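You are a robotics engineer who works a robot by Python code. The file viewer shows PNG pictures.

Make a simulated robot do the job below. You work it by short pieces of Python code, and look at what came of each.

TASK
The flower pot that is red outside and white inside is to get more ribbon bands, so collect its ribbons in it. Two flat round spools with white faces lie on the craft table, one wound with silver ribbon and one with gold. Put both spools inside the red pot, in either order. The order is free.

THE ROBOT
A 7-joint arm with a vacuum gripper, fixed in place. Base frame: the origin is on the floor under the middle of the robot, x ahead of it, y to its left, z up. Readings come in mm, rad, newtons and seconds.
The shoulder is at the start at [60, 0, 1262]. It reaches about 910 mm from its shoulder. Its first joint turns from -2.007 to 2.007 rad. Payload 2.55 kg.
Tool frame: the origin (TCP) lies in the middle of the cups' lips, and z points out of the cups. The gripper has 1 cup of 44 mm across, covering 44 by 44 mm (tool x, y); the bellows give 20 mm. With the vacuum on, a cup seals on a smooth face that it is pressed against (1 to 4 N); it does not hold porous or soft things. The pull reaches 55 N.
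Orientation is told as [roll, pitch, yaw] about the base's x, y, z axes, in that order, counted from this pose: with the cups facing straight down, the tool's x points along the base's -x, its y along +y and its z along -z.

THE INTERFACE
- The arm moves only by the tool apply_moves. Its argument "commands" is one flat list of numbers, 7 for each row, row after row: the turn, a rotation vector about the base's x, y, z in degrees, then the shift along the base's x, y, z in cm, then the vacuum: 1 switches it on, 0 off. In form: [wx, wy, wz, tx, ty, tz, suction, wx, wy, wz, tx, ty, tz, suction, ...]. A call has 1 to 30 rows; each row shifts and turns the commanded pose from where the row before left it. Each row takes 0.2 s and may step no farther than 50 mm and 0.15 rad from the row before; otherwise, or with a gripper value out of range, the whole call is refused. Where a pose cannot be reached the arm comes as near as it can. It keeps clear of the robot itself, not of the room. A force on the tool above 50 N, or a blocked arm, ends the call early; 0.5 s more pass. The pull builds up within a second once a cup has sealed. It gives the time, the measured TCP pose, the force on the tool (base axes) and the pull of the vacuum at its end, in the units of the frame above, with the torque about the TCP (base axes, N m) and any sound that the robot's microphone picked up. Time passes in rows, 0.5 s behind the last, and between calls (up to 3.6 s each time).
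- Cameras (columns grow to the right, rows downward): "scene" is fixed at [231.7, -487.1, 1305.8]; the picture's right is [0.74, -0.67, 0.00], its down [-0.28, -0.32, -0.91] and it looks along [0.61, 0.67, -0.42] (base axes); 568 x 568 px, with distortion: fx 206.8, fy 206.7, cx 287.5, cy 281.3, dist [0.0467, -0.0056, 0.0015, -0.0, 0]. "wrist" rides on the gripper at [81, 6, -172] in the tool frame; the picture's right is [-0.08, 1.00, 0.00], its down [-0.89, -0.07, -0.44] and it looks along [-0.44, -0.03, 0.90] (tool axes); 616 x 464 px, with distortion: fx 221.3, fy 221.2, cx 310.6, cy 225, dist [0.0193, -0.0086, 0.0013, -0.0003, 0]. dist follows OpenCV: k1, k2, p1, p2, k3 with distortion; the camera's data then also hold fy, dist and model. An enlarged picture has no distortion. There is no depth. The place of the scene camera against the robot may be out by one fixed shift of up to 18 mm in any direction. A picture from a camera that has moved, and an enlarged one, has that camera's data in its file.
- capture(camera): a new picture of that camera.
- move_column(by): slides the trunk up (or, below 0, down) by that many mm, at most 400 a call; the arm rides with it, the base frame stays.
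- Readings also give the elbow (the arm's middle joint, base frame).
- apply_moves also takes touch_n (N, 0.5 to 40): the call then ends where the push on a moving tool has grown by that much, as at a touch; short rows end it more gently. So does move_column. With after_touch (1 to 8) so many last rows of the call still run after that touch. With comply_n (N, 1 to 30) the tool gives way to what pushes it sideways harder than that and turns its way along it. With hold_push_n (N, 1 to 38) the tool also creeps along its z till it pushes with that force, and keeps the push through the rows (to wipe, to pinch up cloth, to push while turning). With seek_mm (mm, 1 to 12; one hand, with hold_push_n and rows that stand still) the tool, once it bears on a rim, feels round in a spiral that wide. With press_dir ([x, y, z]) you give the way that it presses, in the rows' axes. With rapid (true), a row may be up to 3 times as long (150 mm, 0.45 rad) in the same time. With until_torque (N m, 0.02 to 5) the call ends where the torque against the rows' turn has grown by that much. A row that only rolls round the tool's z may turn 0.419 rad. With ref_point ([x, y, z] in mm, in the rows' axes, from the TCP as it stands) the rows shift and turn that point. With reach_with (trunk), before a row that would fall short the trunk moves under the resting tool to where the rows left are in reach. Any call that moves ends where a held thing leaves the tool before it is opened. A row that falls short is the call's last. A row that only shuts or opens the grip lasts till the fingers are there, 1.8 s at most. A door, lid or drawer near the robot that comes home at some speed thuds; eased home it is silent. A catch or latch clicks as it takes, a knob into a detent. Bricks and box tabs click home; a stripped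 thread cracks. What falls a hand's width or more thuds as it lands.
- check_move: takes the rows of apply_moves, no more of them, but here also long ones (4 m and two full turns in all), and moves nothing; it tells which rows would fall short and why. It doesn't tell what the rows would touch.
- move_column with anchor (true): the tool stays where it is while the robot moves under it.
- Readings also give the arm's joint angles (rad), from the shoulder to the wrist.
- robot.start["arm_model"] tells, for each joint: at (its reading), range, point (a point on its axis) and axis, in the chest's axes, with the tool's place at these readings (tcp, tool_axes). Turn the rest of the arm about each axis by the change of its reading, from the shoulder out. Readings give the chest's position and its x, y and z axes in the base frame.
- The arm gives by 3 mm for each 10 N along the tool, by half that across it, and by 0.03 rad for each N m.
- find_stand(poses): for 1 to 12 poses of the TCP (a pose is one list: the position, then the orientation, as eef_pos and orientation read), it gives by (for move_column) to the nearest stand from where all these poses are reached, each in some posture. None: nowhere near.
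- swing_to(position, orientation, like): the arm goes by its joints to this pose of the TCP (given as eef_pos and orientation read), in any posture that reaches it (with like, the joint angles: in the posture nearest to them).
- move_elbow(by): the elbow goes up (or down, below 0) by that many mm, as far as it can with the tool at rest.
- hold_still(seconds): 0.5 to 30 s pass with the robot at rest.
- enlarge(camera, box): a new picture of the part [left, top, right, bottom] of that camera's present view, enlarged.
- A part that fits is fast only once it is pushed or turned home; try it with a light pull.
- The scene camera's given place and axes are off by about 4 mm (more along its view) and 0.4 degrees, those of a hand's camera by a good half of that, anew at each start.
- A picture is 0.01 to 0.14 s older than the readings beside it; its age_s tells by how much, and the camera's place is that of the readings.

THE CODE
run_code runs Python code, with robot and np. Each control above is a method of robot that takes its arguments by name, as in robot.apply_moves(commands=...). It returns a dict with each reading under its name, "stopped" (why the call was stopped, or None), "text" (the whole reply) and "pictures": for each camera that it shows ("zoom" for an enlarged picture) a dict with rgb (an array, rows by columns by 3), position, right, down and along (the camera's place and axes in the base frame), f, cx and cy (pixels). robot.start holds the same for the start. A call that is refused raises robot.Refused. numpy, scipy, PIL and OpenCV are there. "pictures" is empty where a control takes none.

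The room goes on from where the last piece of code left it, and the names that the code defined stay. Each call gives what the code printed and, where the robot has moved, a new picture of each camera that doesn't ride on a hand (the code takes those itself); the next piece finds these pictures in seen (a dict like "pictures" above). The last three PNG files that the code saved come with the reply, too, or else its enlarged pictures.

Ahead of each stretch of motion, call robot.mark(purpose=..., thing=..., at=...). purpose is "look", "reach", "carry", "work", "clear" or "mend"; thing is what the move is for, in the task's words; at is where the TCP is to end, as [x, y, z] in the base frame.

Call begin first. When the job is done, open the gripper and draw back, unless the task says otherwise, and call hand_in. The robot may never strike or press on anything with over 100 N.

Request:
begin()

```text
The code runs in /workdir/runs/start0.
clock: 0.0
eef_pos: [414.7, 222.2, 1092.4]
orientation: [-0.002, 0.001, 0.001]
contact_force: [-0.3, 0.0, 0.4]
wrist_torque: [0.01, -0.02, 0.01]
pull: 0.0
joint angles: [-0.557, 0.307, 0.148, 1.794, 0.0, 0.892, 0.557]
elbow: [185.2, 81.6, 1540.7]
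trunk travel left (down, up): [-814.0, 176.0]
chest position: [1.1, 2.4, 1262.6]
chest axes: [[1.0, 0.0002, -0.0006], [-0.0002, 1.0, -0.0019], [0.0006, 0.0019, 1.0]]
at 0 s; pictures: scene
```

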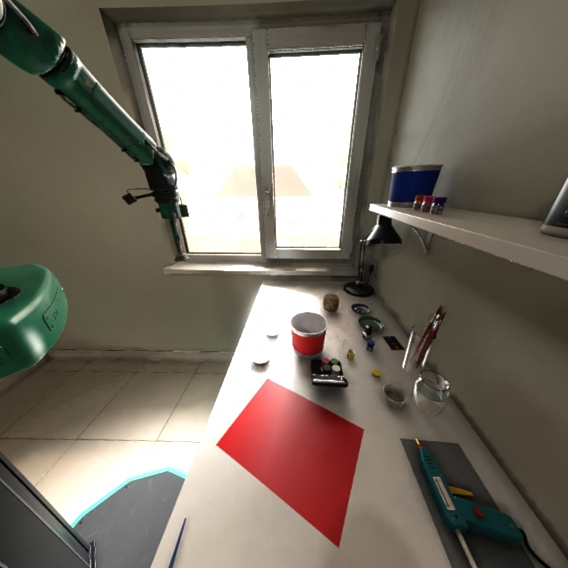

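```python
from PIL import Image
print(robot.start.keys())
print(robot.start['arm_model'])
z=robot.enlarge(camera='scene',box=[230,280,370,420])
print(z['text'])
Image.fromarray(z['pictures']['zoom']['rgb']).save('z.png')
w=robot.capture(camera='wrist')
print(w['text'])
print({k:v for k,v in w['pictures']['wrist'].items() if k!='rgb'})
print({k:v for k,v in z['pictures']['zoom'].items() if k!='rgb'})
Image.fromarray(w['pictures']['wrist']['rgb']).save('w.png')
```

```text
dict_keys(['stopped', 'text', 'clock', 'eef_pos', 'orientation', 'contact_force', 'wrist_torque', 'pull', 'joint angles', 'elbow', 'trunk travel left (down, up)', 'chest position', 'chest axes', 'pictures', 'arm_model'])
{'at': [-0.55728, 0.307, 0.14765, 1.79437, 0.00087, 0.89221, 0.55659], 'range': [[-1.95477, 1.95477], [-0.31416, 2.70526], [-0.45379, 1.65806], [0.03491, 2.56563], [-2.86234, 2.86234], [-2.00713, 0.95993], [-3.00197, 3.00197]], 'point': [[59.3, -2.2, -99.7], [59.3, -2.4, 0.3], [99.4, 22.4, 149.9], [185.1, 75.6, 275.2], [271.0, 129.2, 239.7], [413.2, 218.0, 105.1], [413.3, 218.2, 35.1]], 'axis': [[0.0006, 0.0019, -1.0], [-0.5288, 0.8487, 0.0013], [-0.5288, 0.8487, 0.0013], [-0.5288, 0.8487, 0.0013], [0.6613, 0.413, -0.6262], [-0.5284, 0.849, 0.002], [0.0006, 0.0027, -1.0]], 'slides': [False, False, False, False, False, False, False], 'tcp': [413.4, 218.7, -167.9], 'tool_axes': [[-1.0, -0.0002, -0.0006], [-0.0002, 1.0, 0.0027], [0.0006, 0.0027, -1.0]]}
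4.08 times; it has an f, cx and cy of its own
taken
{'position': array([ 333.2,  230.1, 1266.1]), 'right': array([ 0.0786,  0.9969, -0.0013]), 'down': array([ 0.8933, -0.0698,  0.4441]), 'along': array([ 0.4426, -0.0361, -0.896 ]), 'f': 221.3, 'cx': 310.6, 'cy': 225.0, 'fy': 221.2, 'dist': array([ 0.0193, -0.0086,  0.0013, -0.0003,  0.    ]), 'model': 'radial', 'age_s': 0.023}
{'position': array([ 231.7, -487.1, 1305.8]), 'right': array([ 0.744 , -0.6681,  0.    ]), 'down': array([-0.2832, -0.3154, -0.9057]), 'along': array([ 0.6051,  0.6739, -0.4239]), 'f': 843.9, 'cx': 233.8, 'cy': 9.6, 'age_s': 0.073}
at 0 s; pictures: z.png, w.png
```

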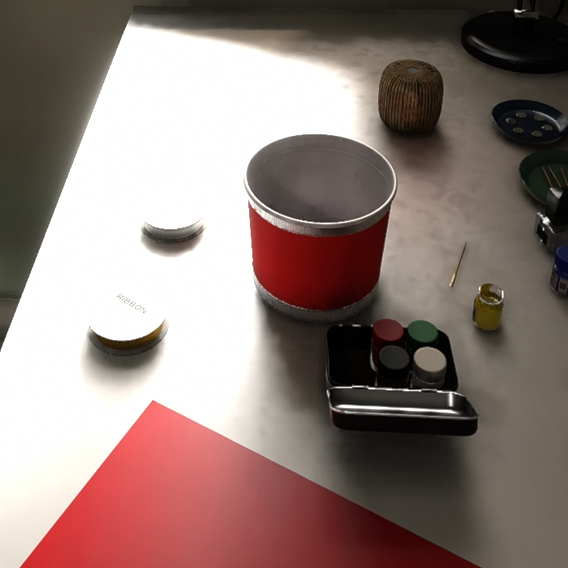

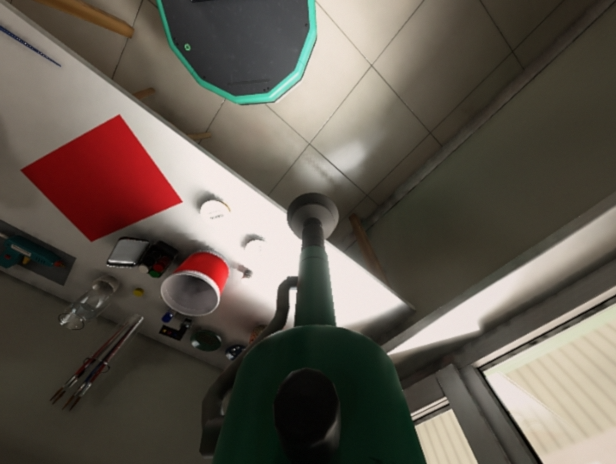

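```python
z1=robot.enlarge(camera='scene',box=[240,300,335,395])['pictures']['zoom']
z2=robot.enlarge(camera='wrist',box=[180,180,283,270])['pictures']['zoom']
z3=robot.enlarge(camera='wrist',box=[145,235,255,325])['pictures']['zoom']
for n,p in (('z1',z1),('z2',z2),('z3',z3)):
    print(p['rgb'].shape,{k:v for k,v in p.items() if k!='rgb'})
    Image.fromarray(p['rgb']).save(n+'.png')
```

```text
(568, 568, 3) {'position': array([ 231.7, -487.1, 1305.8]), 'right': array([ 0.744 , -0.6681,  0.    ]), 'down': array([-0.2832, -0.3154, -0.9057]), 'along': array([ 0.6051,  0.6739, -0.4239]), 'f': 1240.1, 'cx': 283.9, 'cy': -107.7, 'age_s': 0.073}
(462, 616, 3) {'position': array([ 333.2,  230.1, 1266.1]), 'right': array([ 0.0786,  0.9969, -0.0013]), 'down': array([ 0.8933, -0.0698,  0.4441]), 'along': array([ 0.4426, -0.0361, -0.896 ]), 'f': 1136.3, 'cx': 711.9, 'cy': 231.1, 'age_s': 0.023}
(462, 616, 3) {'position': array([ 333.2,  230.1, 1266.1]), 'right': array([ 0.0786,  0.9969, -0.0013]), 'down': array([ 0.8933, -0.0698,  0.4441]), 'along': array([ 0.4426, -0.0361, -0.896 ]), 'f': 1140.6, 'cx': 873.4, 'cy': -50.2, 'age_s': 0.023}
at 0 s; pictures: z1.png, z2.png, z3.png
```

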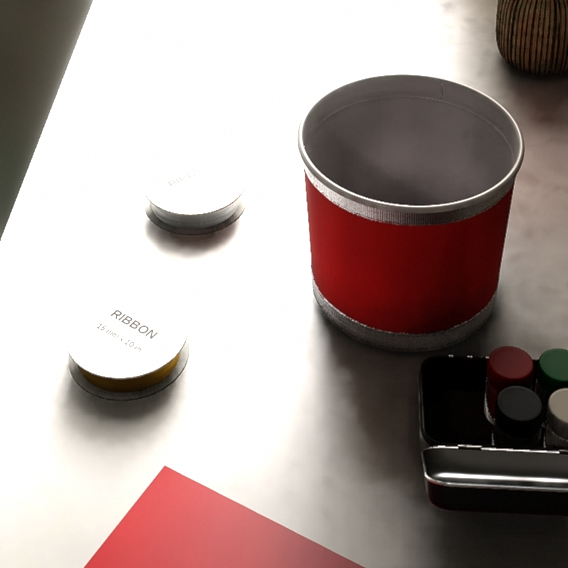

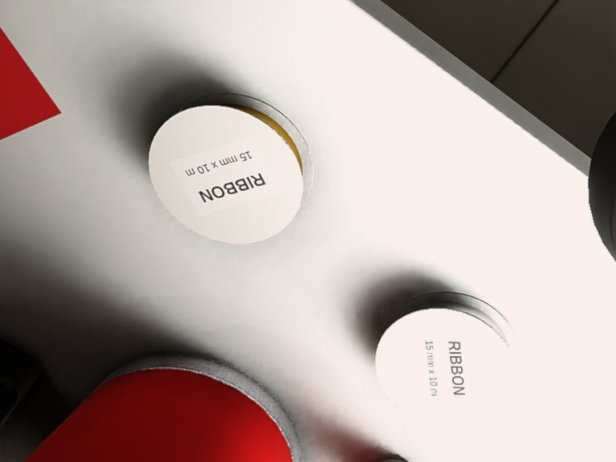

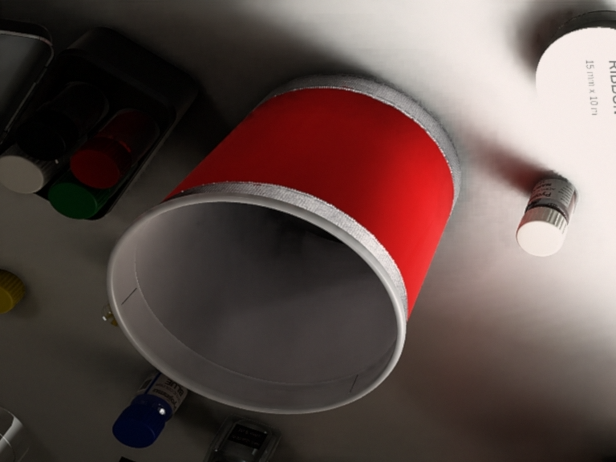

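```python
from scipy.optimize import least_squares
import cv2
def ray(p,u,v):
    if 'dist' in p:
        K=np.array([[p['f'],0,p['cx']],[0,p['fy'],p['cy']],[0,0,1]])
        x,y=cv2.undistortPoints(np.array([[[u,v]]],float),K,np.array(p['dist']))[0,0]
    else:
        x,y=(u-p['cx'])/p['f'],(v-p['cy'])/p['f']
    d=p['along']+x*p['right']+y*p['down']
    return np.array(p['position'],float),d/np.linalg.norm(d)
def proj(p,X):
    X=np.atleast_2d(X)-p['position']
    c=np.stack([X@p['right'],X@p['down'],X@p['along']],1)
    if 'dist' in p:
        K=np.array([[p['f'],0,p['cx']],[0,p['fy'],p['cy']],[0,0,1]])
        return cv2.projectPoints(c,np.zeros(3),np.zeros(3),K,np.array(p['dist']))[0][:,0]
    return np.stack([p['cx']+p['f']*c[:,0]/c[:,2],p['cy']+p['f']*c[:,1]/c[:,2]],1)
def tri(*obs):
    A=np.zeros((3,3));b=np.zeros(3);R=[ray(*o) for o in obs]
    for o,d in R:
        M=np.eye(3)-np.outer(d,d);A+=M;b+=M@o
    X=np.linalg.solve(A,b)
    return X.round(1),[round(float(np.linalg.norm(np.cross(X-o,d))),1) for o,d in R]
def onz(p,u,v,z):
    o,d=ray(p,u,v);return o+d*(z-o[2])/d[2]
print('paper corner',tri((z1,165,466),(z2,61,113)))
print('gold RIBBON',tri((z1,134,325),(z2,232,188)))
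print('gold 15',tri((z1,119,338),(z2,219,164)))
def fitc(obs,x0):
    def f(x):
        r=[]
        for p,pts in obs:
            for u,v in pts:
                P=onz(p,u,v,x[2]);r.append(np.hypot(P[0]-x[0],P[1]-x[1])-x[3])
        return r
    s=least_squares(f,x0);return s.x.round(1),np.round(s.fun,1)
print('gold',fitc([(z1,[(69,345),(80,367),(100,377),(125,378),(155,372),(175,358),(186,338)]),(z2,[(149,160),(160,125),(185,108),(210,105),(250,115),(285,145),(303,185),(290,225),(245,243),(200,232),(165,200)])],[530,0,800,35]))
print('silver',fitc([(z1,[(148,197),(165,211),(190,215),(220,210),(240,196)]),(z2,[(375,360),(385,330),(410,313),(440,308),(475,318),(503,342),(385,393)])],[600,100,800,35]))
print('pot',fitc([(z1,[(299,140),(320,100),(360,80),(405,75),(460,85),(505,112),(524,150),(505,190),(470,207),(425,213),(370,204),(320,177)]),(z3,[(107,280),(125,232),(165,203),(220,193),(280,200),(340,228),(385,272),(406,330),(390,377),(345,404),(280,414),(200,396),(140,352)])],[650,0,900,65]))
```

```text
paper corner (array([498.3, -97.4, 751.3]), [1.5, 1.5])
gold RIBBON (array([536.5, -17.7, 767.6]), [1.7, 1.7])
gold 15 (array([523.8, -20.5, 767.8]), [1.6, 1.6])
gold (array([531.1, -19.3, 767.1,  36. ]), array([ 0. ,  2. ,  1.9,  0.4,  0.5, -0.7, -2.3,  0.1,  0.2, -0.2, -1.1,
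       -1.6, -1.9,  0.4,  1.7,  1.2,  0.3, -1. ]))
silver (array([646.7,  63.6, 765.9,  35.3]), array([ 1.6,  2.3,  0.8, -0.1, -1.4, -0.4, -0.9, -1.6, -1.2, -1. ,  0.2,
        1.6]))
pot (array([695.4, -88.5, 861.8,  67.6]), array([ 2.3,  0. , -0.8, -2.2, -4.4, -5.8, -4.5, -0.7,  0.8,  1.8,  1.8,
        2.2, -0.2, -2. , -2.1, -2.2, -1.1, -0.9, -0.7,  1.2,  3.2,  2.7,
        4. ,  5. ,  2.4]))
at 0 s; pictures: none, as the robot has not moved
```

```python
g=robot.enlarge(camera='scene',box=[100,140,230,270])['pictures']['zoom']
Image.fromarray(g['rgb']).save('g.png')
for h in (0,50,100,150,200,273): print(h,proj(g,[414.7,222.2,1092.4+h]))
for P in ([[531,-19,765,0,0,0]],[[647,64,765,0,0,0]],[[695,-88,772,0,0,0]],[[680,-86,772,0,0,0]],[[531,-19,765,0,0,0],[647,64,765,0,0,0],[680,-86,772,0,0,0],[680,-86,900,0,0,0]],[[531,-19,765,0,0,0],[647,64,765,0,0,0],[690,-86,772,0,-0.08,0],[690,-86,900,0,-0.08,0]]):
    print(P,robot.find_stand(poses=P)['text'])
```

```text
0 [[355.68021667 506.04103747]]
50 [[340.91385059 438.99676272]]
100 [[325.16452998 367.4895434 ]]
150 [[308.33072695 291.05840868]]
200 [[290.29643282 209.17664009]]
273 [[261.52994024  78.56707638]]
[[531, -19, 765, 0, 0, 0]] by: -100.0
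[[647, 64, 765, 0, 0, 0]] by: -100.0
[[695, -88, 772, 0, 0, 0]] by: None
[[680, -86, 772, 0, 0, 0]] by: None
[[531, -19, 765, 0, 0, 0], [647, 64, 765, 0, 0, 0], [680, -86, 772, 0, 0, 0], [680, -86, 900, 0, 0, 0]] by: None
[[531, -19, 765, 0, 0, 0], [647, 64, 765, 0, 0, 0], [690, -86, 772, 0, -0.08, 0], [690, -86, 900, 0, -0.08, 0]] by: None
at 0 s; pictures: scene, g.png
```

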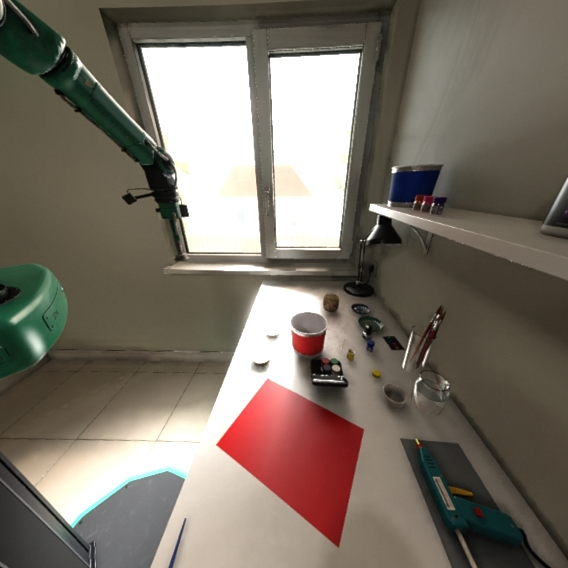

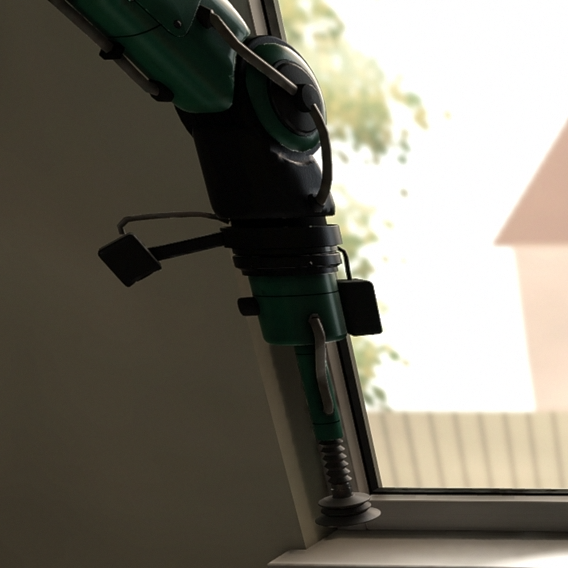

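```python
from scipy.spatial.transform import Rotation as Ro
am=robot.start['arm_model']
def fk(q,ch=np.array([1.1,2.4,1262.6])):
    R=np.eye(3);t=np.zeros(3);pts=[]
    for i in range(7):
        a=np.array(am['axis'][i]);a/=np.linalg.norm(a);p=np.array(am['point'][i])
        pts.append(R@p+t+ch)
        Ri=Ro.from_rotvec(a*(q[i]-am['at'][i])).as_matrix()
        t=R@(p-Ri@p)+t;R=R@Ri
    return R@np.array(am['tcp'])+t+ch,R@np.array(am['tool_axes']).T,np.array(pts)
print(fk([0,1.5,0,0.035,0,0,0]))
for x in (670,680,690,700):
  for z in (775,800,850,900):
    print(x,z,[ (p,robot.find_stand(poses=[[x,-86,z,0,-p,0]])['by']) for p in (0,0.04,0.08,0.12,0.16,0.2,0.25,0.3)])
```

```text
(array([ 9.63282893e+02, -1.91916331e-01,  1.30680085e+03]), array([[ 3.64479331e-02,  4.77848103e-05,  9.99339355e-01],
       [ 1.80838784e-03,  1.00000202e+00, -1.13952622e-04],
       [-9.99334117e-01,  1.81296037e-03,  3.64484583e-02]]), array([[ 6.04000000e+01,  2.00000000e-01,  1.16290000e+03],
       [ 6.03856330e+01, -3.02196823e-02,  1.26289993e+03],
       [ 2.16838184e+02, -2.51361041e-02,  1.27411640e+03],
       [ 3.75809122e+02,  6.12167172e-03,  1.24955912e+03],
       [ 4.75612305e+02, -5.56131600e-02,  1.28894619e+03],
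       [ 6.90464542e+02, -9.13393505e-02,  1.29681733e+03],
       [ 7.60416354e+02, -1.20728055e-01,  1.29942370e+03]]))
670 775 [(0, None), (0.04, None), (0.08, None), (0.12, -200.0), (0.16, -200.0), (0.2, -200.0), (0.25, -200.0), (0.3, -200.0)]
670 800 [(0, None), (0.04, None), (0.08, -100.0), (0.12, -200.0), (0.16, -200.0), (0.2, -200.0), (0.25, -200.0), (0.3, -200.0)]
670 850 [(0, None), (0.04, None), (0.08, -100.0), (0.12, -100.0), (0.16, -100.0), (0.2, -100.0), (0.25, -100.0), (0.3, -100.0)]
670 900 [(0, None), (0.04, None), (0.08, 0.0), (0.12, -100.0), (0.16, -100.0), (0.2, -100.0), (0.25, -100.0), (0.3, -100.0)]
680 775 [(0, None), (0.04, None), (0.08, None), (0.12, -200.0), (0.16, -200.0), (0.2, -200.0), (0.25, -200.0), (0.3, -200.0)]
680 800 [(0, None), (0.04, None), (0.08, None), (0.12, -100.0), (0.16, -200.0), (0.2, -200.0), (0.25, -200.0), (0.3, -200.0)]
680 850 [(0, None), (0.04, None), (0.08, None), (0.12, -100.0), (0.16, -100.0), (0.2, -100.0), (0.25, -100.0), (0.3, -100.0)]
680 900 [(0, None), (0.04, None), (0.08, None), (0.12, 0.0), (0.16, -100.0), (0.2, -100.0), (0.25, -100.0), (0.3, -100.0)]
690 775 [(0, None), (0.04, None), (0.08, None), (0.12, None), (0.16, -200.0), (0.2, -200.0), (0.25, -200.0), (0.3, -200.0)]
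690 800 [(0, None), (0.04, None), (0.08, None), (0.12, None), (0.16, -200.0), (0.2, -200.0), (0.25, -200.0), (0.3, -200.0)]
690 850 [(0, None), (0.04, None), (0.08, None), (0.12, None), (0.16, -100.0), (0.2, -100.0), (0.25, -100.0), (0.3, -100.0)]
690 900 [(0, None), (0.04, None), (0.08, None), (0.12, None), (0.16, -100.0), (0.2, -100.0), (0.25, -100.0), (0.3, -100.0)]
700 775 [(0, None), (0.04, None), (0.08, None), (0.12, None), (0.16, -200.0), (0.2, -200.0), (0.25, -200.0), (0.3, -200.0)]
700 800 [(0, None), (0.04, None), (0.08, None), (0.12, None), (0.16, None), (0.2, -200.0), (0.25, -200.0), (0.3, -200.0)]
700 850 [(0, None), (0.04, None), (0.08, None), (0.12, None), (0.16, -100.0), (0.2, -100.0), (0.25, -100.0), (0.3, -100.0)]
700 900 [(0, None), (0.04, None), (0.08, None), (0.12, None), (0.16, None), (0.2, -100.0), (0.25, -100.0), (0.3, -100.0)]
at 0 s; pictures: scene
```

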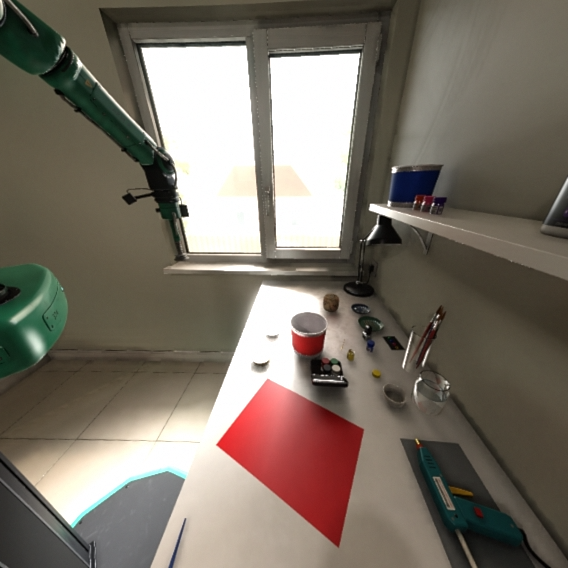

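```python
p0=np.array(robot.start['eef_pos'])
def chk(P,lean,dz):
    d=np.array([P[0]-60,P[1],0.]);d/=np.linalg.norm(d)
    ax=np.cross([0,0,-1],d)*np.degrees(lean)
    t=(np.array(P)+[0,0,dz]-p0)/10
    return robot.check_move(commands=[*map(float,ax),*map(float,t),0])['text']
for P,l in (([531,-19,762],0),([647,64,762],0),([647,64,850],0),([690,-88,900],0.1),([690,-88,770],0.1),([690,-88,900],0.15),([690,-88,770],0.15),([690,-88,770],0.05)):
    print(P,l,chk(P,l,180))
print(robot.find_stand(poses=[[531,-19,762,0,0,0],[647,64,762,0,0,0],[690,-86,770,0,-0.16,0],[690,-86,900,0,-0.16,0]])['text'])
```

```text
[531, -19, 762] 0 every row is in reach
[647, 64, 762] 0 would fall short: row 1 (row 1: joint 3, 6 at its end (1 is at the shoulder); short by 13.0 mm and 0.017 rad; the last pose is in reach with the trunk moved by 50.0 mm; with reach_with the robot looks for a place from which the rows are in reach)
[647, 64, 850] 0 would fall short: row 1 (row 1: joint 3, 6 at its end (1 is at the shoulder); short by 98.0 mm and 0.017 rad; the last pose is in reach with the trunk moved by 150.0 mm; with reach_with the robot looks for a place from which the rows are in reach)
[690, -88, 900] 0.1 would fall short: row 1 (row 1: joint 6 at its end (1 is at the shoulder); short by 156.0 mm and 0.035 rad; no clear posture reaches the last pose from here; it does with the tool turned by [0.192, -0.192, 0.017] rad about the base axes; with reach_with the robot looks for a place from which the rows are in reach)
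[690, -88, 770] 0.1 would fall short: row 1 (row 1: joint 6 at its end (1 is at the shoulder); short by 10.0 mm and 0.0 rad; the last pose is in reach with the trunk moved by 50.0 mm; with reach_with the robot looks for a place from which the rows are in reach)
[690, -88, 900] 0.15 would fall short: row 1 (row 1: joint 6 at its end (1 is at the shoulder); short by 97.0 mm and 0.035 rad; the last pose is in reach with the trunk moved by 100.0 mm; with reach_with the robot looks for a place from which the rows are in reach)
[690, -88, 770] 0.15 every row is in reach
[690, -88, 770] 0.05 would fall short: row 1 (row 1: joint 6 at its end (1 is at the shoulder); short by 58.0 mm and 0.0 rad; no clear posture reaches the last pose from here; it does with the tool turned by [0.192, -0.192, 0.017] rad about the base axes; with reach_with the robot looks for a place from which the rows are in reach)
by: None
at 0 s; pictures: scene
```

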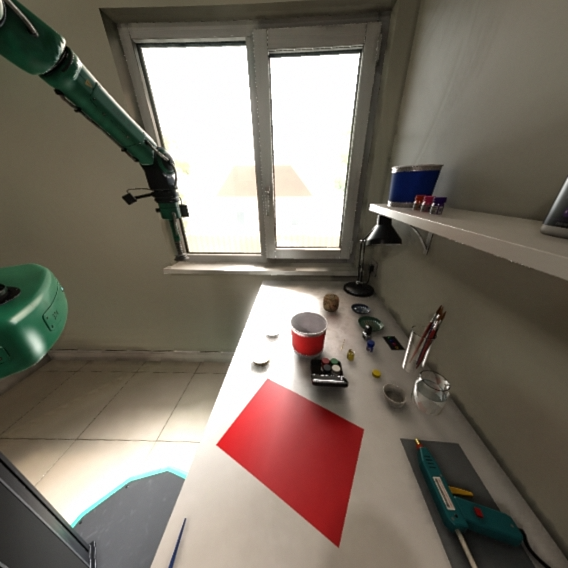

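```python
def ok(P,l,dz): return chk(P,l,dz).startswith('every')
def minlean(P,dz):
    if ok(P,0,dz): return 0
    lo,hi=0,0.5
    for i in range(6):
        m=(lo+hi)/2
        if ok(P,m,dz): hi=m
        else: lo=m
    return round(hi,2)
Ps=[[531,-19,762],[647,64,762],[647,64,800],[647,64,850],[620,0,900],[685,-87,900],[685,-87,860],[685,-87,820],[685,-87,790],[685,-87,770]]
for dz in (40,70,100,130,160):
    print(dz,[minlean(P,dz) for P in Ps])
```

```text
40 [0, 0, 0, 0, 0, 0.09, 0.08, 0.08, 0.07, 0.08]
70 [0, 0, 0, 0, 0, 0.11, 0.08, 0.08, 0.08, 0.08]
100 [0, 0, 0, 0.02, 0, 0.12, 0.09, 0.09, 0.08, 0.08]
130 [0, 0, 0.02, 0.04, 0.03, 0.16, 0.12, 0.09, 0.09, 0.08]
160 [0, 0, 0.02, 0.06, 0.07, 0.18, 0.14, 0.11, 0.09, 0.08]
at 0 s; pictures: scene
```

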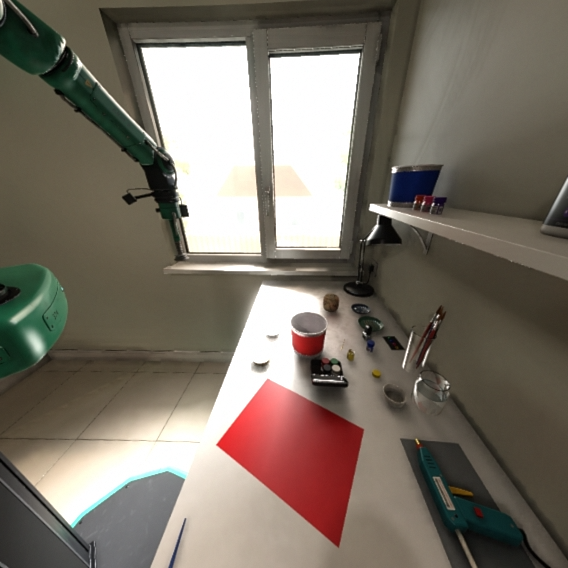

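```python
for dz in (0,20):
    print(dz,[minlean(P,dz) for P in Ps])
lo=np.array(am['range'])[:,0];hi=np.array(am['range'])[:,1]
R0=np.diag([-1.,1,-1])
def Rlean(P,lean,yaw=0):
    d=np.array([P[0]-60,P[1],0.]);d/=np.linalg.norm(d)
    return Ro.from_rotvec(np.cross([0,0,-1],d)*lean)*Ro.from_euler('z',yaw)
def ik(P,R,dz):
    ch=np.array([1.1,2.4,1262.6-dz])
    def f(q):
        p,r,_=fk(q,ch)
        return np.r_[p-P,300*Ro.from_matrix(r@(R.as_matrix()@R0).T).as_rotvec(),0.01*(q-(lo+hi)/2)]
    s=least_squares(f,[0,1,0.3,1,0,0.5,0],bounds=(lo,hi))
    return s.x.round(2),round(float(np.linalg.norm(s.fun[:6])),1)
for dz in (0,60,90,120):
    for P,l in (([531,-19,762],0),([647,64,762],0),([685,-87,900],0.14),([685,-87,770],0.12),([685,-87,770],0.16)):
        print(dz,P,l,ik(np.array(P),Rlean(P,l),dz))
```

```text
0 [0, 0, 0, 0, 0, 0.08, 0.08, 0.08, 0.1, 0.11]
20 [0, 0, 0, 0, 0, 0.09, 0.08, 0.08, 0.08, 0.1]
0 [531, -19, 762] 0 (array([ 0.04,  1.14,  0.35,  1.2 , -0.  ,  0.45, -0.04]), 0.0)
0 [647, 64, 762] 0 (array([-0.11,  1.82, -0.22,  0.59, -0.  ,  0.96,  0.11]), 1.3)
0 [685, -87, 900] 0.14 (array([ 0.14,  1.24,  0.09,  0.82, -0.  ,  0.84, -0.14]), 0.0)
0 [685, -87, 770] 0.12 (array([ 0.14,  1.91, -0.22,  0.38, -0.  ,  0.96, -0.14]), 1.5)
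0 [685, -87, 770] 0.16 (array([ 0.14,  1.7 , -0.05,  0.53, -0.  ,  0.79, -0.14]), 0.0)
60 [531, -19, 762] 0 (array([ 0.04,  0.96,  0.36,  1.33, -0.  ,  0.49, -0.04]), 0.0)
60 [647, 64, 762] 0 (array([-0.11,  1.46,  0.05,  0.7 , -0.  ,  0.93,  0.11]), 0.0)
60 [685, -87, 900] 0.14 (array([ 0.14,  1.11,  0.09,  0.88, -0.  ,  0.92, -0.14]), 0.0)
60 [685, -87, 770] 0.12 (array([ 0.14,  1.5 ,  0.01,  0.64, -0.  ,  0.86, -0.14]), 0.0)
60 [685, -87, 770] 0.16 (array([ 0.14,  1.42,  0.07,  0.73, -0.  ,  0.76, -0.14]), 0.0)
90 [531, -19, 762] 0 (array([ 0.04,  0.88,  0.35,  1.38, -0.  ,  0.53, -0.04]), 0.0)
90 [647, 64, 762] 0 (array([-0.11,  1.36,  0.07,  0.77, -0.  ,  0.94,  0.11]), 0.0)
90 [685, -87, 900] 0.14 (array([ 0.14,  1.06,  0.08,  0.9 , -0.  ,  0.96, -0.14]), 0.0)
90 [685, -87, 770] 0.12 (array([ 0.14,  1.39,  0.05,  0.72, -0.  ,  0.87, -0.14]), 0.0)
90 [685, -87, 770] 0.16 (array([ 0.14,  1.32,  0.1 ,  0.79, -0.  ,  0.77, -0.14]), 0.0)
120 [531, -19, 762] 0 (array([ 0.04,  0.81,  0.34,  1.42, -0.  ,  0.57, -0.04]), 0.0)
120 [647, 64, 762] 0 (array([-0.11,  1.27,  0.09,  0.82, -0.  ,  0.96,  0.11]), 0.0)
120 [685, -87, 900] 0.14 (array([ 0.14,  1.14, -0.22,  1.12, -0.  ,  0.96, -0.14]), 4.2)
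120 [685, -87, 770] 0.12 (array([ 0.14,  1.3 ,  0.07,  0.77, -0.  ,  0.88, -0.14]), 0.0)
120 [685, -87, 770] 0.16 (array([ 0.14,  1.24,  0.11,  0.84, -0.  ,  0.79, -0.14]), 0.0)
at 0 s; pictures: scene
```

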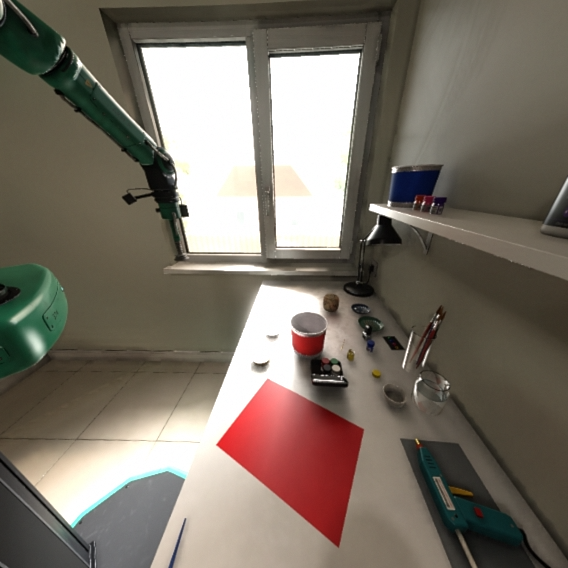

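```python
from scipy.spatial.transform import Slerp
from scipy.interpolate import CubicSpline, PchipInterpolator
S={'P':None,'R':Ro.identity()}
def rows_to(way,R1,suc,vmax=40,n=None):
    """Bezier path through control points 'way' from the commanded pose, eased."""
    C=np.array([S['P']]+[np.array(w,float) for w in way])
    from scipy.special import comb
    t=np.linspace(0,1,400);k=len(C)-1
    B=sum(comb(k,i)*(t**i*(1-t)**(k-i))[:,None]*C[i] for i in range(k+1))
    s=np.r_[0,np.cumsum(np.linalg.norm(np.diff(B,axis=0),axis=1))];L=s[-1]
    n=n or max(3,int(np.ceil(1.5*L/vmax)))
    u=np.linspace(0,1,n+1);u=3*u**2-2*u**3
    Q=np.stack([np.interp(u*L,s,B[:,i]) for i in range(3)],1)
    Rs=Slerp([0,1],Ro.concatenate([S['R'],R1]))(u)
    rows=[]
    for i in range(n):
        rows+=[*np.degrees((Rs[i+1]*Rs[i].inv()).as_rotvec()),*((Q[i+1]-Q[i])/10),suc]
    return [float(x) for x in rows],Q
def go(way,R1,suc,vmax=40,n=None,**kw):
    rows,Q=rows_to(way,R1,suc,vmax,n)
    c=robot.check_move(commands=rows)['text']
    if not c.startswith('every'):
        print('NOT MOVED',c);return None
    r=robot.apply_moves(commands=rows,**kw)
    S['P']=Q[-1];S['R']=R1
    if r['stopped']: S['P']=np.array(r['eef_pos'],float)
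    print(r['text']);return r
robot.mark(purpose='reach',thing='gold ribbon spool',at=[531,-19,850])
r=robot.move_column(by=-60);print(r['text'])
S['P']=np.array(r['eef_pos'],float);S['R']=Ro.from_euler('xyz',r['orientation'])
r=go([[531,-19,950],[531,-19,850]],Ro.identity(),0)
w2=robot.capture(camera='wrist')['pictures']['wrist']
Image.fromarray(w2['rgb']).save('w.png')
```

```text
clock: 1.3
eef_pos: [414.4, 221.9, 1033.1]
orientation: [-0.002, 0.001, 0.001]
contact_force: [0.6, -0.4, -1.0]
wrist_torque: [-0.02, -0.03, 0.01]
pull: 0.1
joint angles: [-0.559, 0.305, 0.148, 1.791, 0.0, 0.897, 0.557]
elbow: [187.1, 77.2, 1479.2]
trunk travel left (down, up): [-754.0, 236.0]
chest position: [1.1, 2.2, 1202.2]
chest axes: [[1.0, 0.0, -0.0005], [0.0, 1.0, -0.0018], [0.0005, 0.0018, 1.0]]
clock: 5.0
eef_pos: [530.2, -18.7, 850.6]
orientation: [-0.002, 0.002, 0.001]
contact_force: [0.1, -0.3, -0.6]
wrist_torque: [-0.02, 0.0, 0.0]
pull: 0.0
joint angles: [0.042, 0.761, 0.272, 1.506, -0.002, 0.602, -0.042]
elbow: [322.2, -10.8, 1365.5]
joints allow a turn about the tool's z of: [2.967, -2.967]
trunk travel left (down, up): [-754.0, 236.0]
chest position: [1.5, 1.1, 1200.9]
chest axes: [[1.0, 0.0, -0.0013], [0.0, 1.0, -0.001], [0.0013, 0.001, 1.0]]
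at 5 s; pictures: scene, w.png
```

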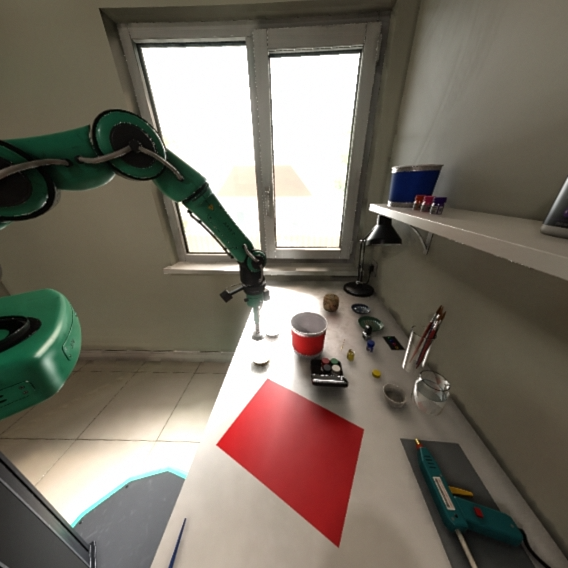

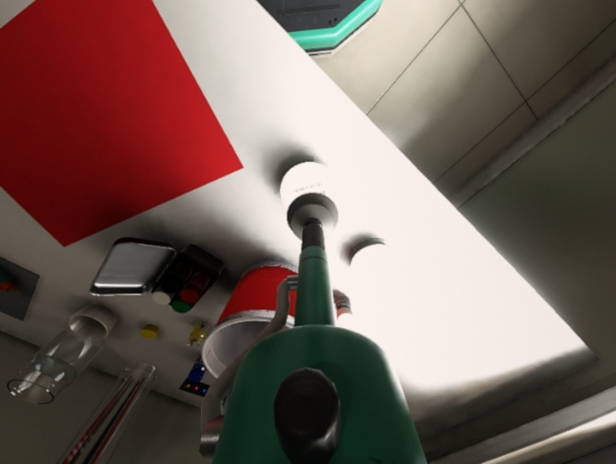

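```python
def circ(c,r,n=200):
    a=np.linspace(0,2*np.pi,n);return np.c_[c[0]+r*np.cos(a),c[1]+r*np.sin(a),np.full(n,c[2])]
def over(p,cs,name):
    im=p['rgb'].copy()
    for c,r in cs:
        for u,v in proj(p,circ(c,r,60)): cv2.circle(im,(int(round(u)),int(round(v))),1,(0,160,255),-1)
    Image.fromarray(im).save(name)
a1=robot.enlarge(camera='wrist',box=[230,140,350,230])['pictures']['zoom']
a2=robot.enlarge(camera='wrist',box=[190,220,420,392])['pictures']['zoom']
a3=robot.enlarge(camera='scene',box=[235,290,330,385])['pictures']['zoom']
cs=[([531.1,-19.3,767],36),([646.7,63.6,766],35.3),([695.4,-88.5,861.8],67.6)]
over(a1,cs,'a1.png');over(a2,cs,'a2.png');over(a3,[([530.2,-18.7,850.6],22)],'a3.png')
```

```text
at 5 s; pictures: a1.png, a2.png, a3.png
```

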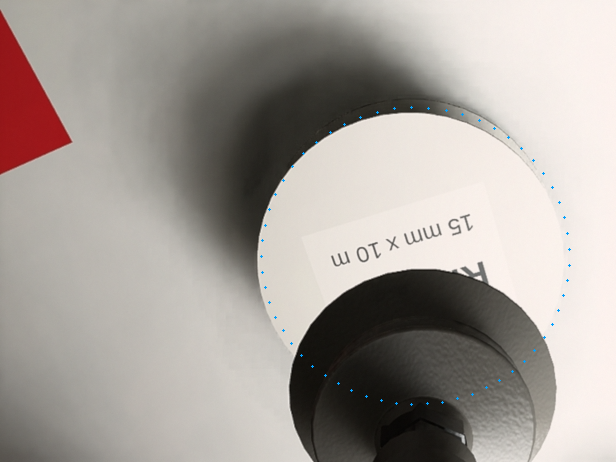

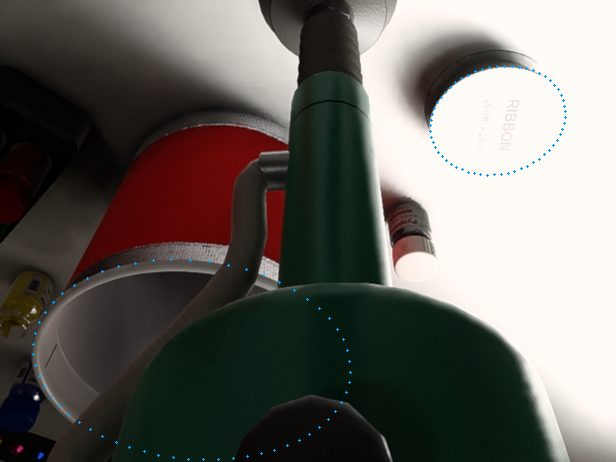

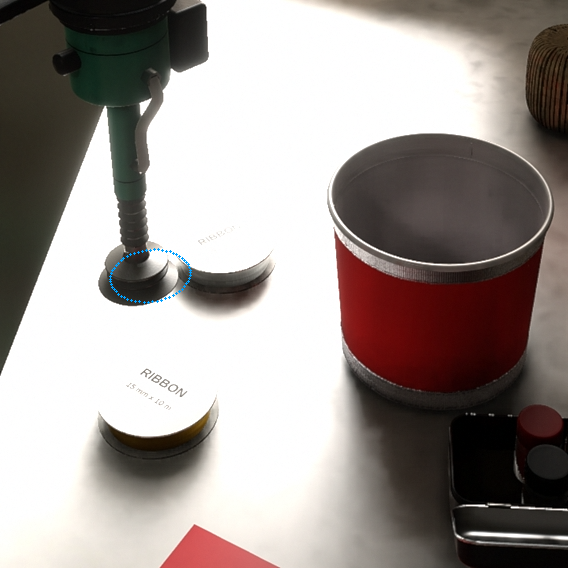

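```python
print('paper corner wrist only',tri((a1,72,142),(z2,61,113)))
print('gold text',tri((a1,402,242),(z2,219,164)))
print('silver RIBBON',tri((a2,510,125),(z2,457,368)))
print('bottle cap',tri((a2,416,266),(z3,539,238)))
OB={'gold':[(z1,[(69,345),(80,367),(100,377),(125,378),(155,372),(175,358),(186,338)]),(z2,[(149,160),(160,125),(185,108),(210,105),(250,115),(285,145),(303,185),(290,225),(245,243),(200,232),(165,200)]),(a1,[(257,260),(270,198),(300,156),(350,123),(410,112),(470,126),(520,160),(270,322),(294,357)])],
'silver':[(z1,[(148,197),(165,211),(190,215),(220,210),(240,196)]),(z2,[(375,360),(385,330),(410,313),(440,308),(475,318),(503,342),(385,393)]),(a2,[(430,125),(440,97),(465,76),(500,67),(535,71)])],
'pot':[(z1,[(299,140),(320,100),(360,80),(405,75),(460,85),(505,112),(524,150),(505,190),(470,207),(425,213),(370,204),(320,177)]),(z3,[(107,280),(125,232),(165,203),(220,193),(280,200),(340,228),(385,272),(406,330),(390,377),(345,404),(280,414),(200,396),(140,352)]),(a2,[(33,350),(60,296),(110,270),(170,260),(215,264),(45,392),(72,422)])]}
def shifted(p,s):
    if np.linalg.norm(p['position']-z1['position'])<1:
        p=dict(p);p['position']=p['position']+s
    return p
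def f(x):
    r=[];s=x[:3]
    for i,k in enumerate(OB):
        c=x[3+4*i:7+4*i]
        for p,pts in OB[k]:
            for u,v in pts:
                P=onz(shifted(p,s),u,v,c[2]);r.append(np.hypot(P[0]-c[0],P[1]-c[1])-c[3])
    r+=list((proj(shifted(a3,s),[530.2,-18.7,850.6])[0]-[138.5,279])*1.0)
    r+=list(s*0.05)
    return r
s=least_squares(f,[0,0,0,531,-19,767,36,647,64,766,35,695,-88,862,67]);print(s.x.round(1),np.std(s.fun))
X=s.x
```

```text
paper corner wrist only (array([500.2, -98.9, 749.8]), [0.2, 0.2])
gold text (array([526. , -21.9, 765.9]), [0.2, 0.2])
silver RIBBON (array([649.6,  70.7, 765.2]), [0.3, 0.3])
bottle cap (array([729.8,  17.4, 784.2]), [0.3, 0.3])
[ -1.1 -10.5   7.8 533.2 -21.  764.4  36.1 649.8  63.7 764.7  36.2 699.8
 -90.  860.3  68.6] 0.8730342037352155
at 5 s; pictures: none, as the robot has not moved
```

```python
robot.mark(purpose='reach',thing='gold ribbon spool',at=[533,-21,762])
r=go([[533.3,-21,810],[533.3,-21,772]],Ro.identity(),0,vmax=30)
r=robot.apply_moves(commands=[0,0,0,0,0,-0.3,1]*7,touch_n=3.0);print(r['text'])
Image.fromarray(robot.enlarge(camera='scene',box=[235,300,330,395])['pictures']['zoom']['rgb']).save('a3.png')
```

```text
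clock: 6.3
eef_pos: [532.5, -23.4, 771.5]
orientation: [-0.002, 0.002, 0.001]
contact_force: [1.0, 0.4, -0.2]
wrist_torque: [0.04, -0.03, 0.01]
pull: 0.0
joint angles: [0.047, 0.958, 0.305, 1.375, -0.002, 0.503, -0.045]
elbow: [348.1, -13.1, 1302.3]
joints allow a turn about the tool's z of: [2.967, -2.967]
trunk travel left (down, up): [-754.0, 236.0]
chest position: [1.7, 1.1, 1200.9]
chest axes: [[1.0, 0.0, -0.0014], [0.0, 1.0, -0.001], [0.0014, 0.001, 1.0]]
clock: 7.6
eef_pos: [532.8, -19.9, 769.3]
orientation: [0.0, -0.001, 0.001]
contact_force: [0.6, -0.5, 0.6]
wrist_torque: [0.01, 0.0, 0.02]
pull: 54.7
joint angles: [0.045, 0.981, 0.302, 1.353, 0.002, 0.506, -0.049]
elbow: [348.0, -12.1, 1298.6]
joints allow a turn about the tool's z of: [2.967, -2.967]
trunk travel left (down, up): [-754.0, 236.0]
chest position: [-2.0, 2.0, 1201.6]
chest axes: [[1.0, 0.0, 0.0025], [0.0, 1.0, -0.0011], [-0.0025, 0.0011, 1.0]]
stopped in row 4: the force on the tool changed by as much as was asked; the commanded pose now lies on the row's line, as far along as the tool got
at 8 s; pictures: scene, a3.png
```

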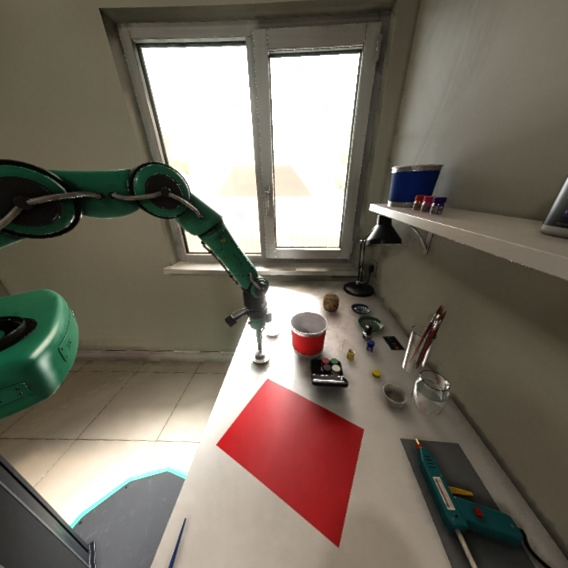

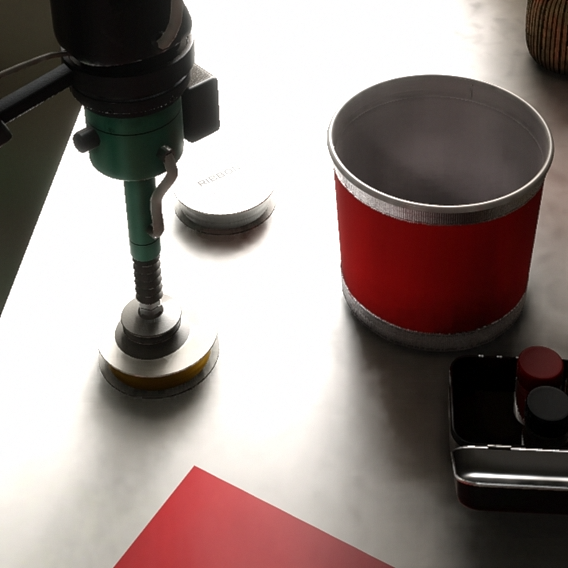

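```python
POT=np.array([699.8,-90.])
S['P']=np.array([533.3,-21,r['eef_pos'][2]])
top=[688,-88.3,908]
way=[[533,-21,900],[540,-25,950],[620,-60,925],top]
rows,Q=rows_to(way,Rlean(top,0.14),1,vmax=35)
print(np.c_[Q.round(),np.linalg.norm(Q[:,:2]-POT,axis=1).round()])
assert all((np.linalg.norm(Q[:,:2]-POT,axis=1)>125)|(Q[:,2]>900))
robot.mark(purpose='carry',thing='gold ribbon spool',at=top)
r=go(way,Rlean(top,0.14),1,vmax=35)
b1=robot.enlarge(camera='wrist',box=[190,110,430,290])['pictures']['zoom']
b2=robot.enlarge(camera='scene',box=[255,270,355,370])['pictures']['zoom']
over(b1,[([699.8,-90,860.3],68.6)],'b1.png');over(b2,[],'b2.png')
```

```text
[[533. -21. 769. 180.]
 [533. -21. 774. 180.]
 [533. -21. 788. 180.]
 [534. -21. 809. 180.]
 [535. -22. 836. 179.]
 [538. -24. 866. 175.]
 [548. -28. 897. 164.]
 [571. -38. 919. 139.]
 [600. -51. 925. 107.]
 [628. -63. 922.  76.]
 [652. -73. 917.  50.]
 [671. -81. 912.  30.]
 [684. -86. 909.  17.]
 [688. -88. 908.  12.]]
clock: 11.3
eef_pos: [687.6, -88.7, 903.6]
orientation: [-0.016, -0.138, 0.004]
contact_force: [0.1, 0.9, -0.6]
wrist_torque: [0.02, -0.02, -0.02]
pull: 54.8
joint angles: [0.143, 1.169, 0.031, 0.852, 0.007, 0.955, -0.148]
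elbow: [361.4, -41.6, 1286.7]
joints allow a turn about the tool's z of: [3.142, -2.793]
trunk travel left (down, up): [-754.0, 236.0]
chest position: [-5.1, 1.4, 1200.8]
chest axes: [[1.0, 0.0, 0.0038], [0.0, 1.0, -0.0015], [-0.0038, 0.0015, 1.0]]
at 11 s; pictures: scene, b1.png, b2.png
```

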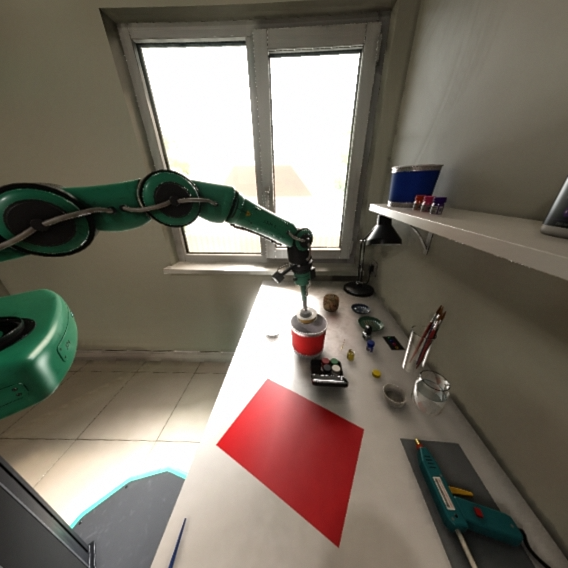

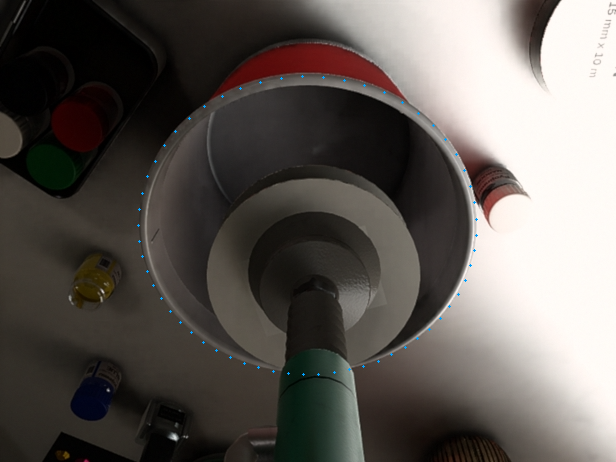

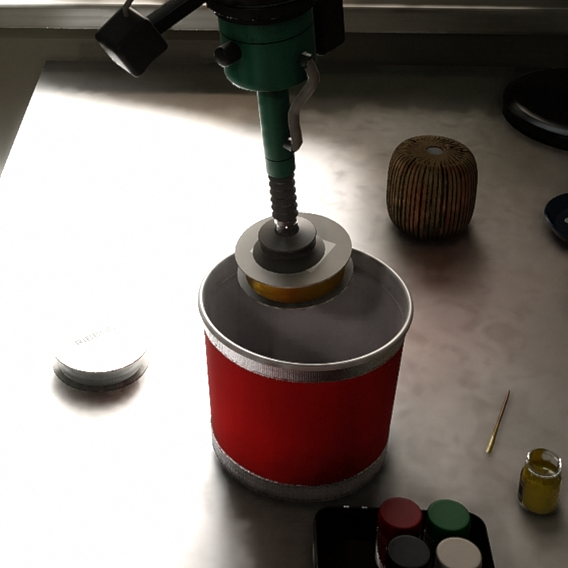

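```python
im=np.clip((b1['rgb']/255.)**0.5*300,0,255).astype(np.uint8)
p=dict(b1);p['rgb']=im
over(p,[([699.3,-90,752],57)],'b1.png')
for z in (750,755,760,770,780):
    print(z,[round(float(np.linalg.norm(onz(b1,u,v,z)[:2]-POT)),1) for u,v in [(213,118),(212,145),(219,172),(231,195)]])
```

```text
750 [56.6, 55.2, 53.7, 53.3]
755 [56.3, 54.4, 52.4, 51.6]
760 [56.1, 53.8, 51.2, 49.9]
770 [55.9, 52.7, 49.1, 46.6]
780 [55.9, 51.8, 47.2, 43.7]
at 11 s; pictures: b1.png
```

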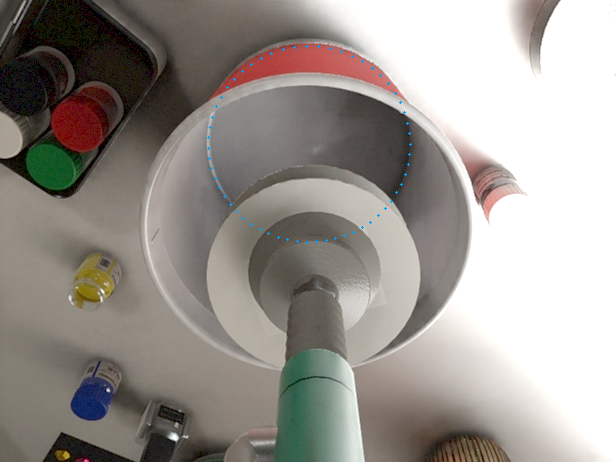

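```python
S['P']=np.array([688,-88.3,904.])
low=[690,-88.6,785]
robot.mark(purpose='carry',thing='gold ribbon spool',at=[690,-88.6,771])
r=go([low],Rlean(low,0.115),1,vmax=25)
if r and not r['stopped'] and abs(r['contact_force'][2])<2.5:
    rows=[0,0,0,0,0,-0.3,1]*8
    print(robot.check_move(commands=rows)['text'])
    r=robot.apply_moves(commands=rows,touch_n=2.5);print(r['text'])
b1=robot.enlarge(camera='wrist',box=[150,80,470,320])['pictures']['zoom']
b2=robot.enlarge(camera='scene',box=[255,270,355,370])['pictures']['zoom']
over(b1,[([699.8,-90,860.3],68.6)],'b1.png');over(b2,[],'b2.png')
```

```text
clock: 13.3
eef_pos: [688.9, -88.2, 786.0]
orientation: [-0.012, -0.119, 0.002]
contact_force: [-0.2, 0.1, 0.7]
wrist_torque: [-0.01, 0.0, 0.01]
pull: 54.6
joint angles: [0.143, 1.522, -0.01, 0.586, 0.007, 0.929, -0.148]
elbow: [371.1, -42.1, 1182.8]
joints allow a turn about the tool's z of: [3.142, -2.793]
trunk travel left (down, up): [-754.0, 236.0]
chest position: [-4.8, 1.3, 1200.9]
chest axes: [[1.0, 0.0, 0.0036], [0.0, 1.0, -0.0014], [-0.0036, 0.0014, 1.0]]
every row is in reach
clock: 15.0
eef_pos: [688.4, -87.7, 776.2]
orientation: [-0.012, -0.117, 0.004]
contact_force: [-0.2, -0.3, -0.8]
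wrist_torque: [0.03, 0.04, 0.04]
pull: 54.9
joint angles: [0.141, 1.564, -0.023, 0.553, 0.007, 0.932, -0.148]
elbow: [373.1, -43.1, 1171.6]
joints allow a turn about the tool's z of: [3.142, -2.793]
trunk travel left (down, up): [-754.0, 236.0]
chest position: [-5.0, 1.3, 1200.8]
chest axes: [[1.0, 0.0, 0.0037], [0.0, 1.0, -0.0014], [-0.0037, 0.0014, 1.0]]
stopped in row 6: the force on the tool changed by as much as was asked; the commanded pose now lies on the row's line, as far along as the tool got
at 15 s; pictures: scene, b1.png, b2.png
```

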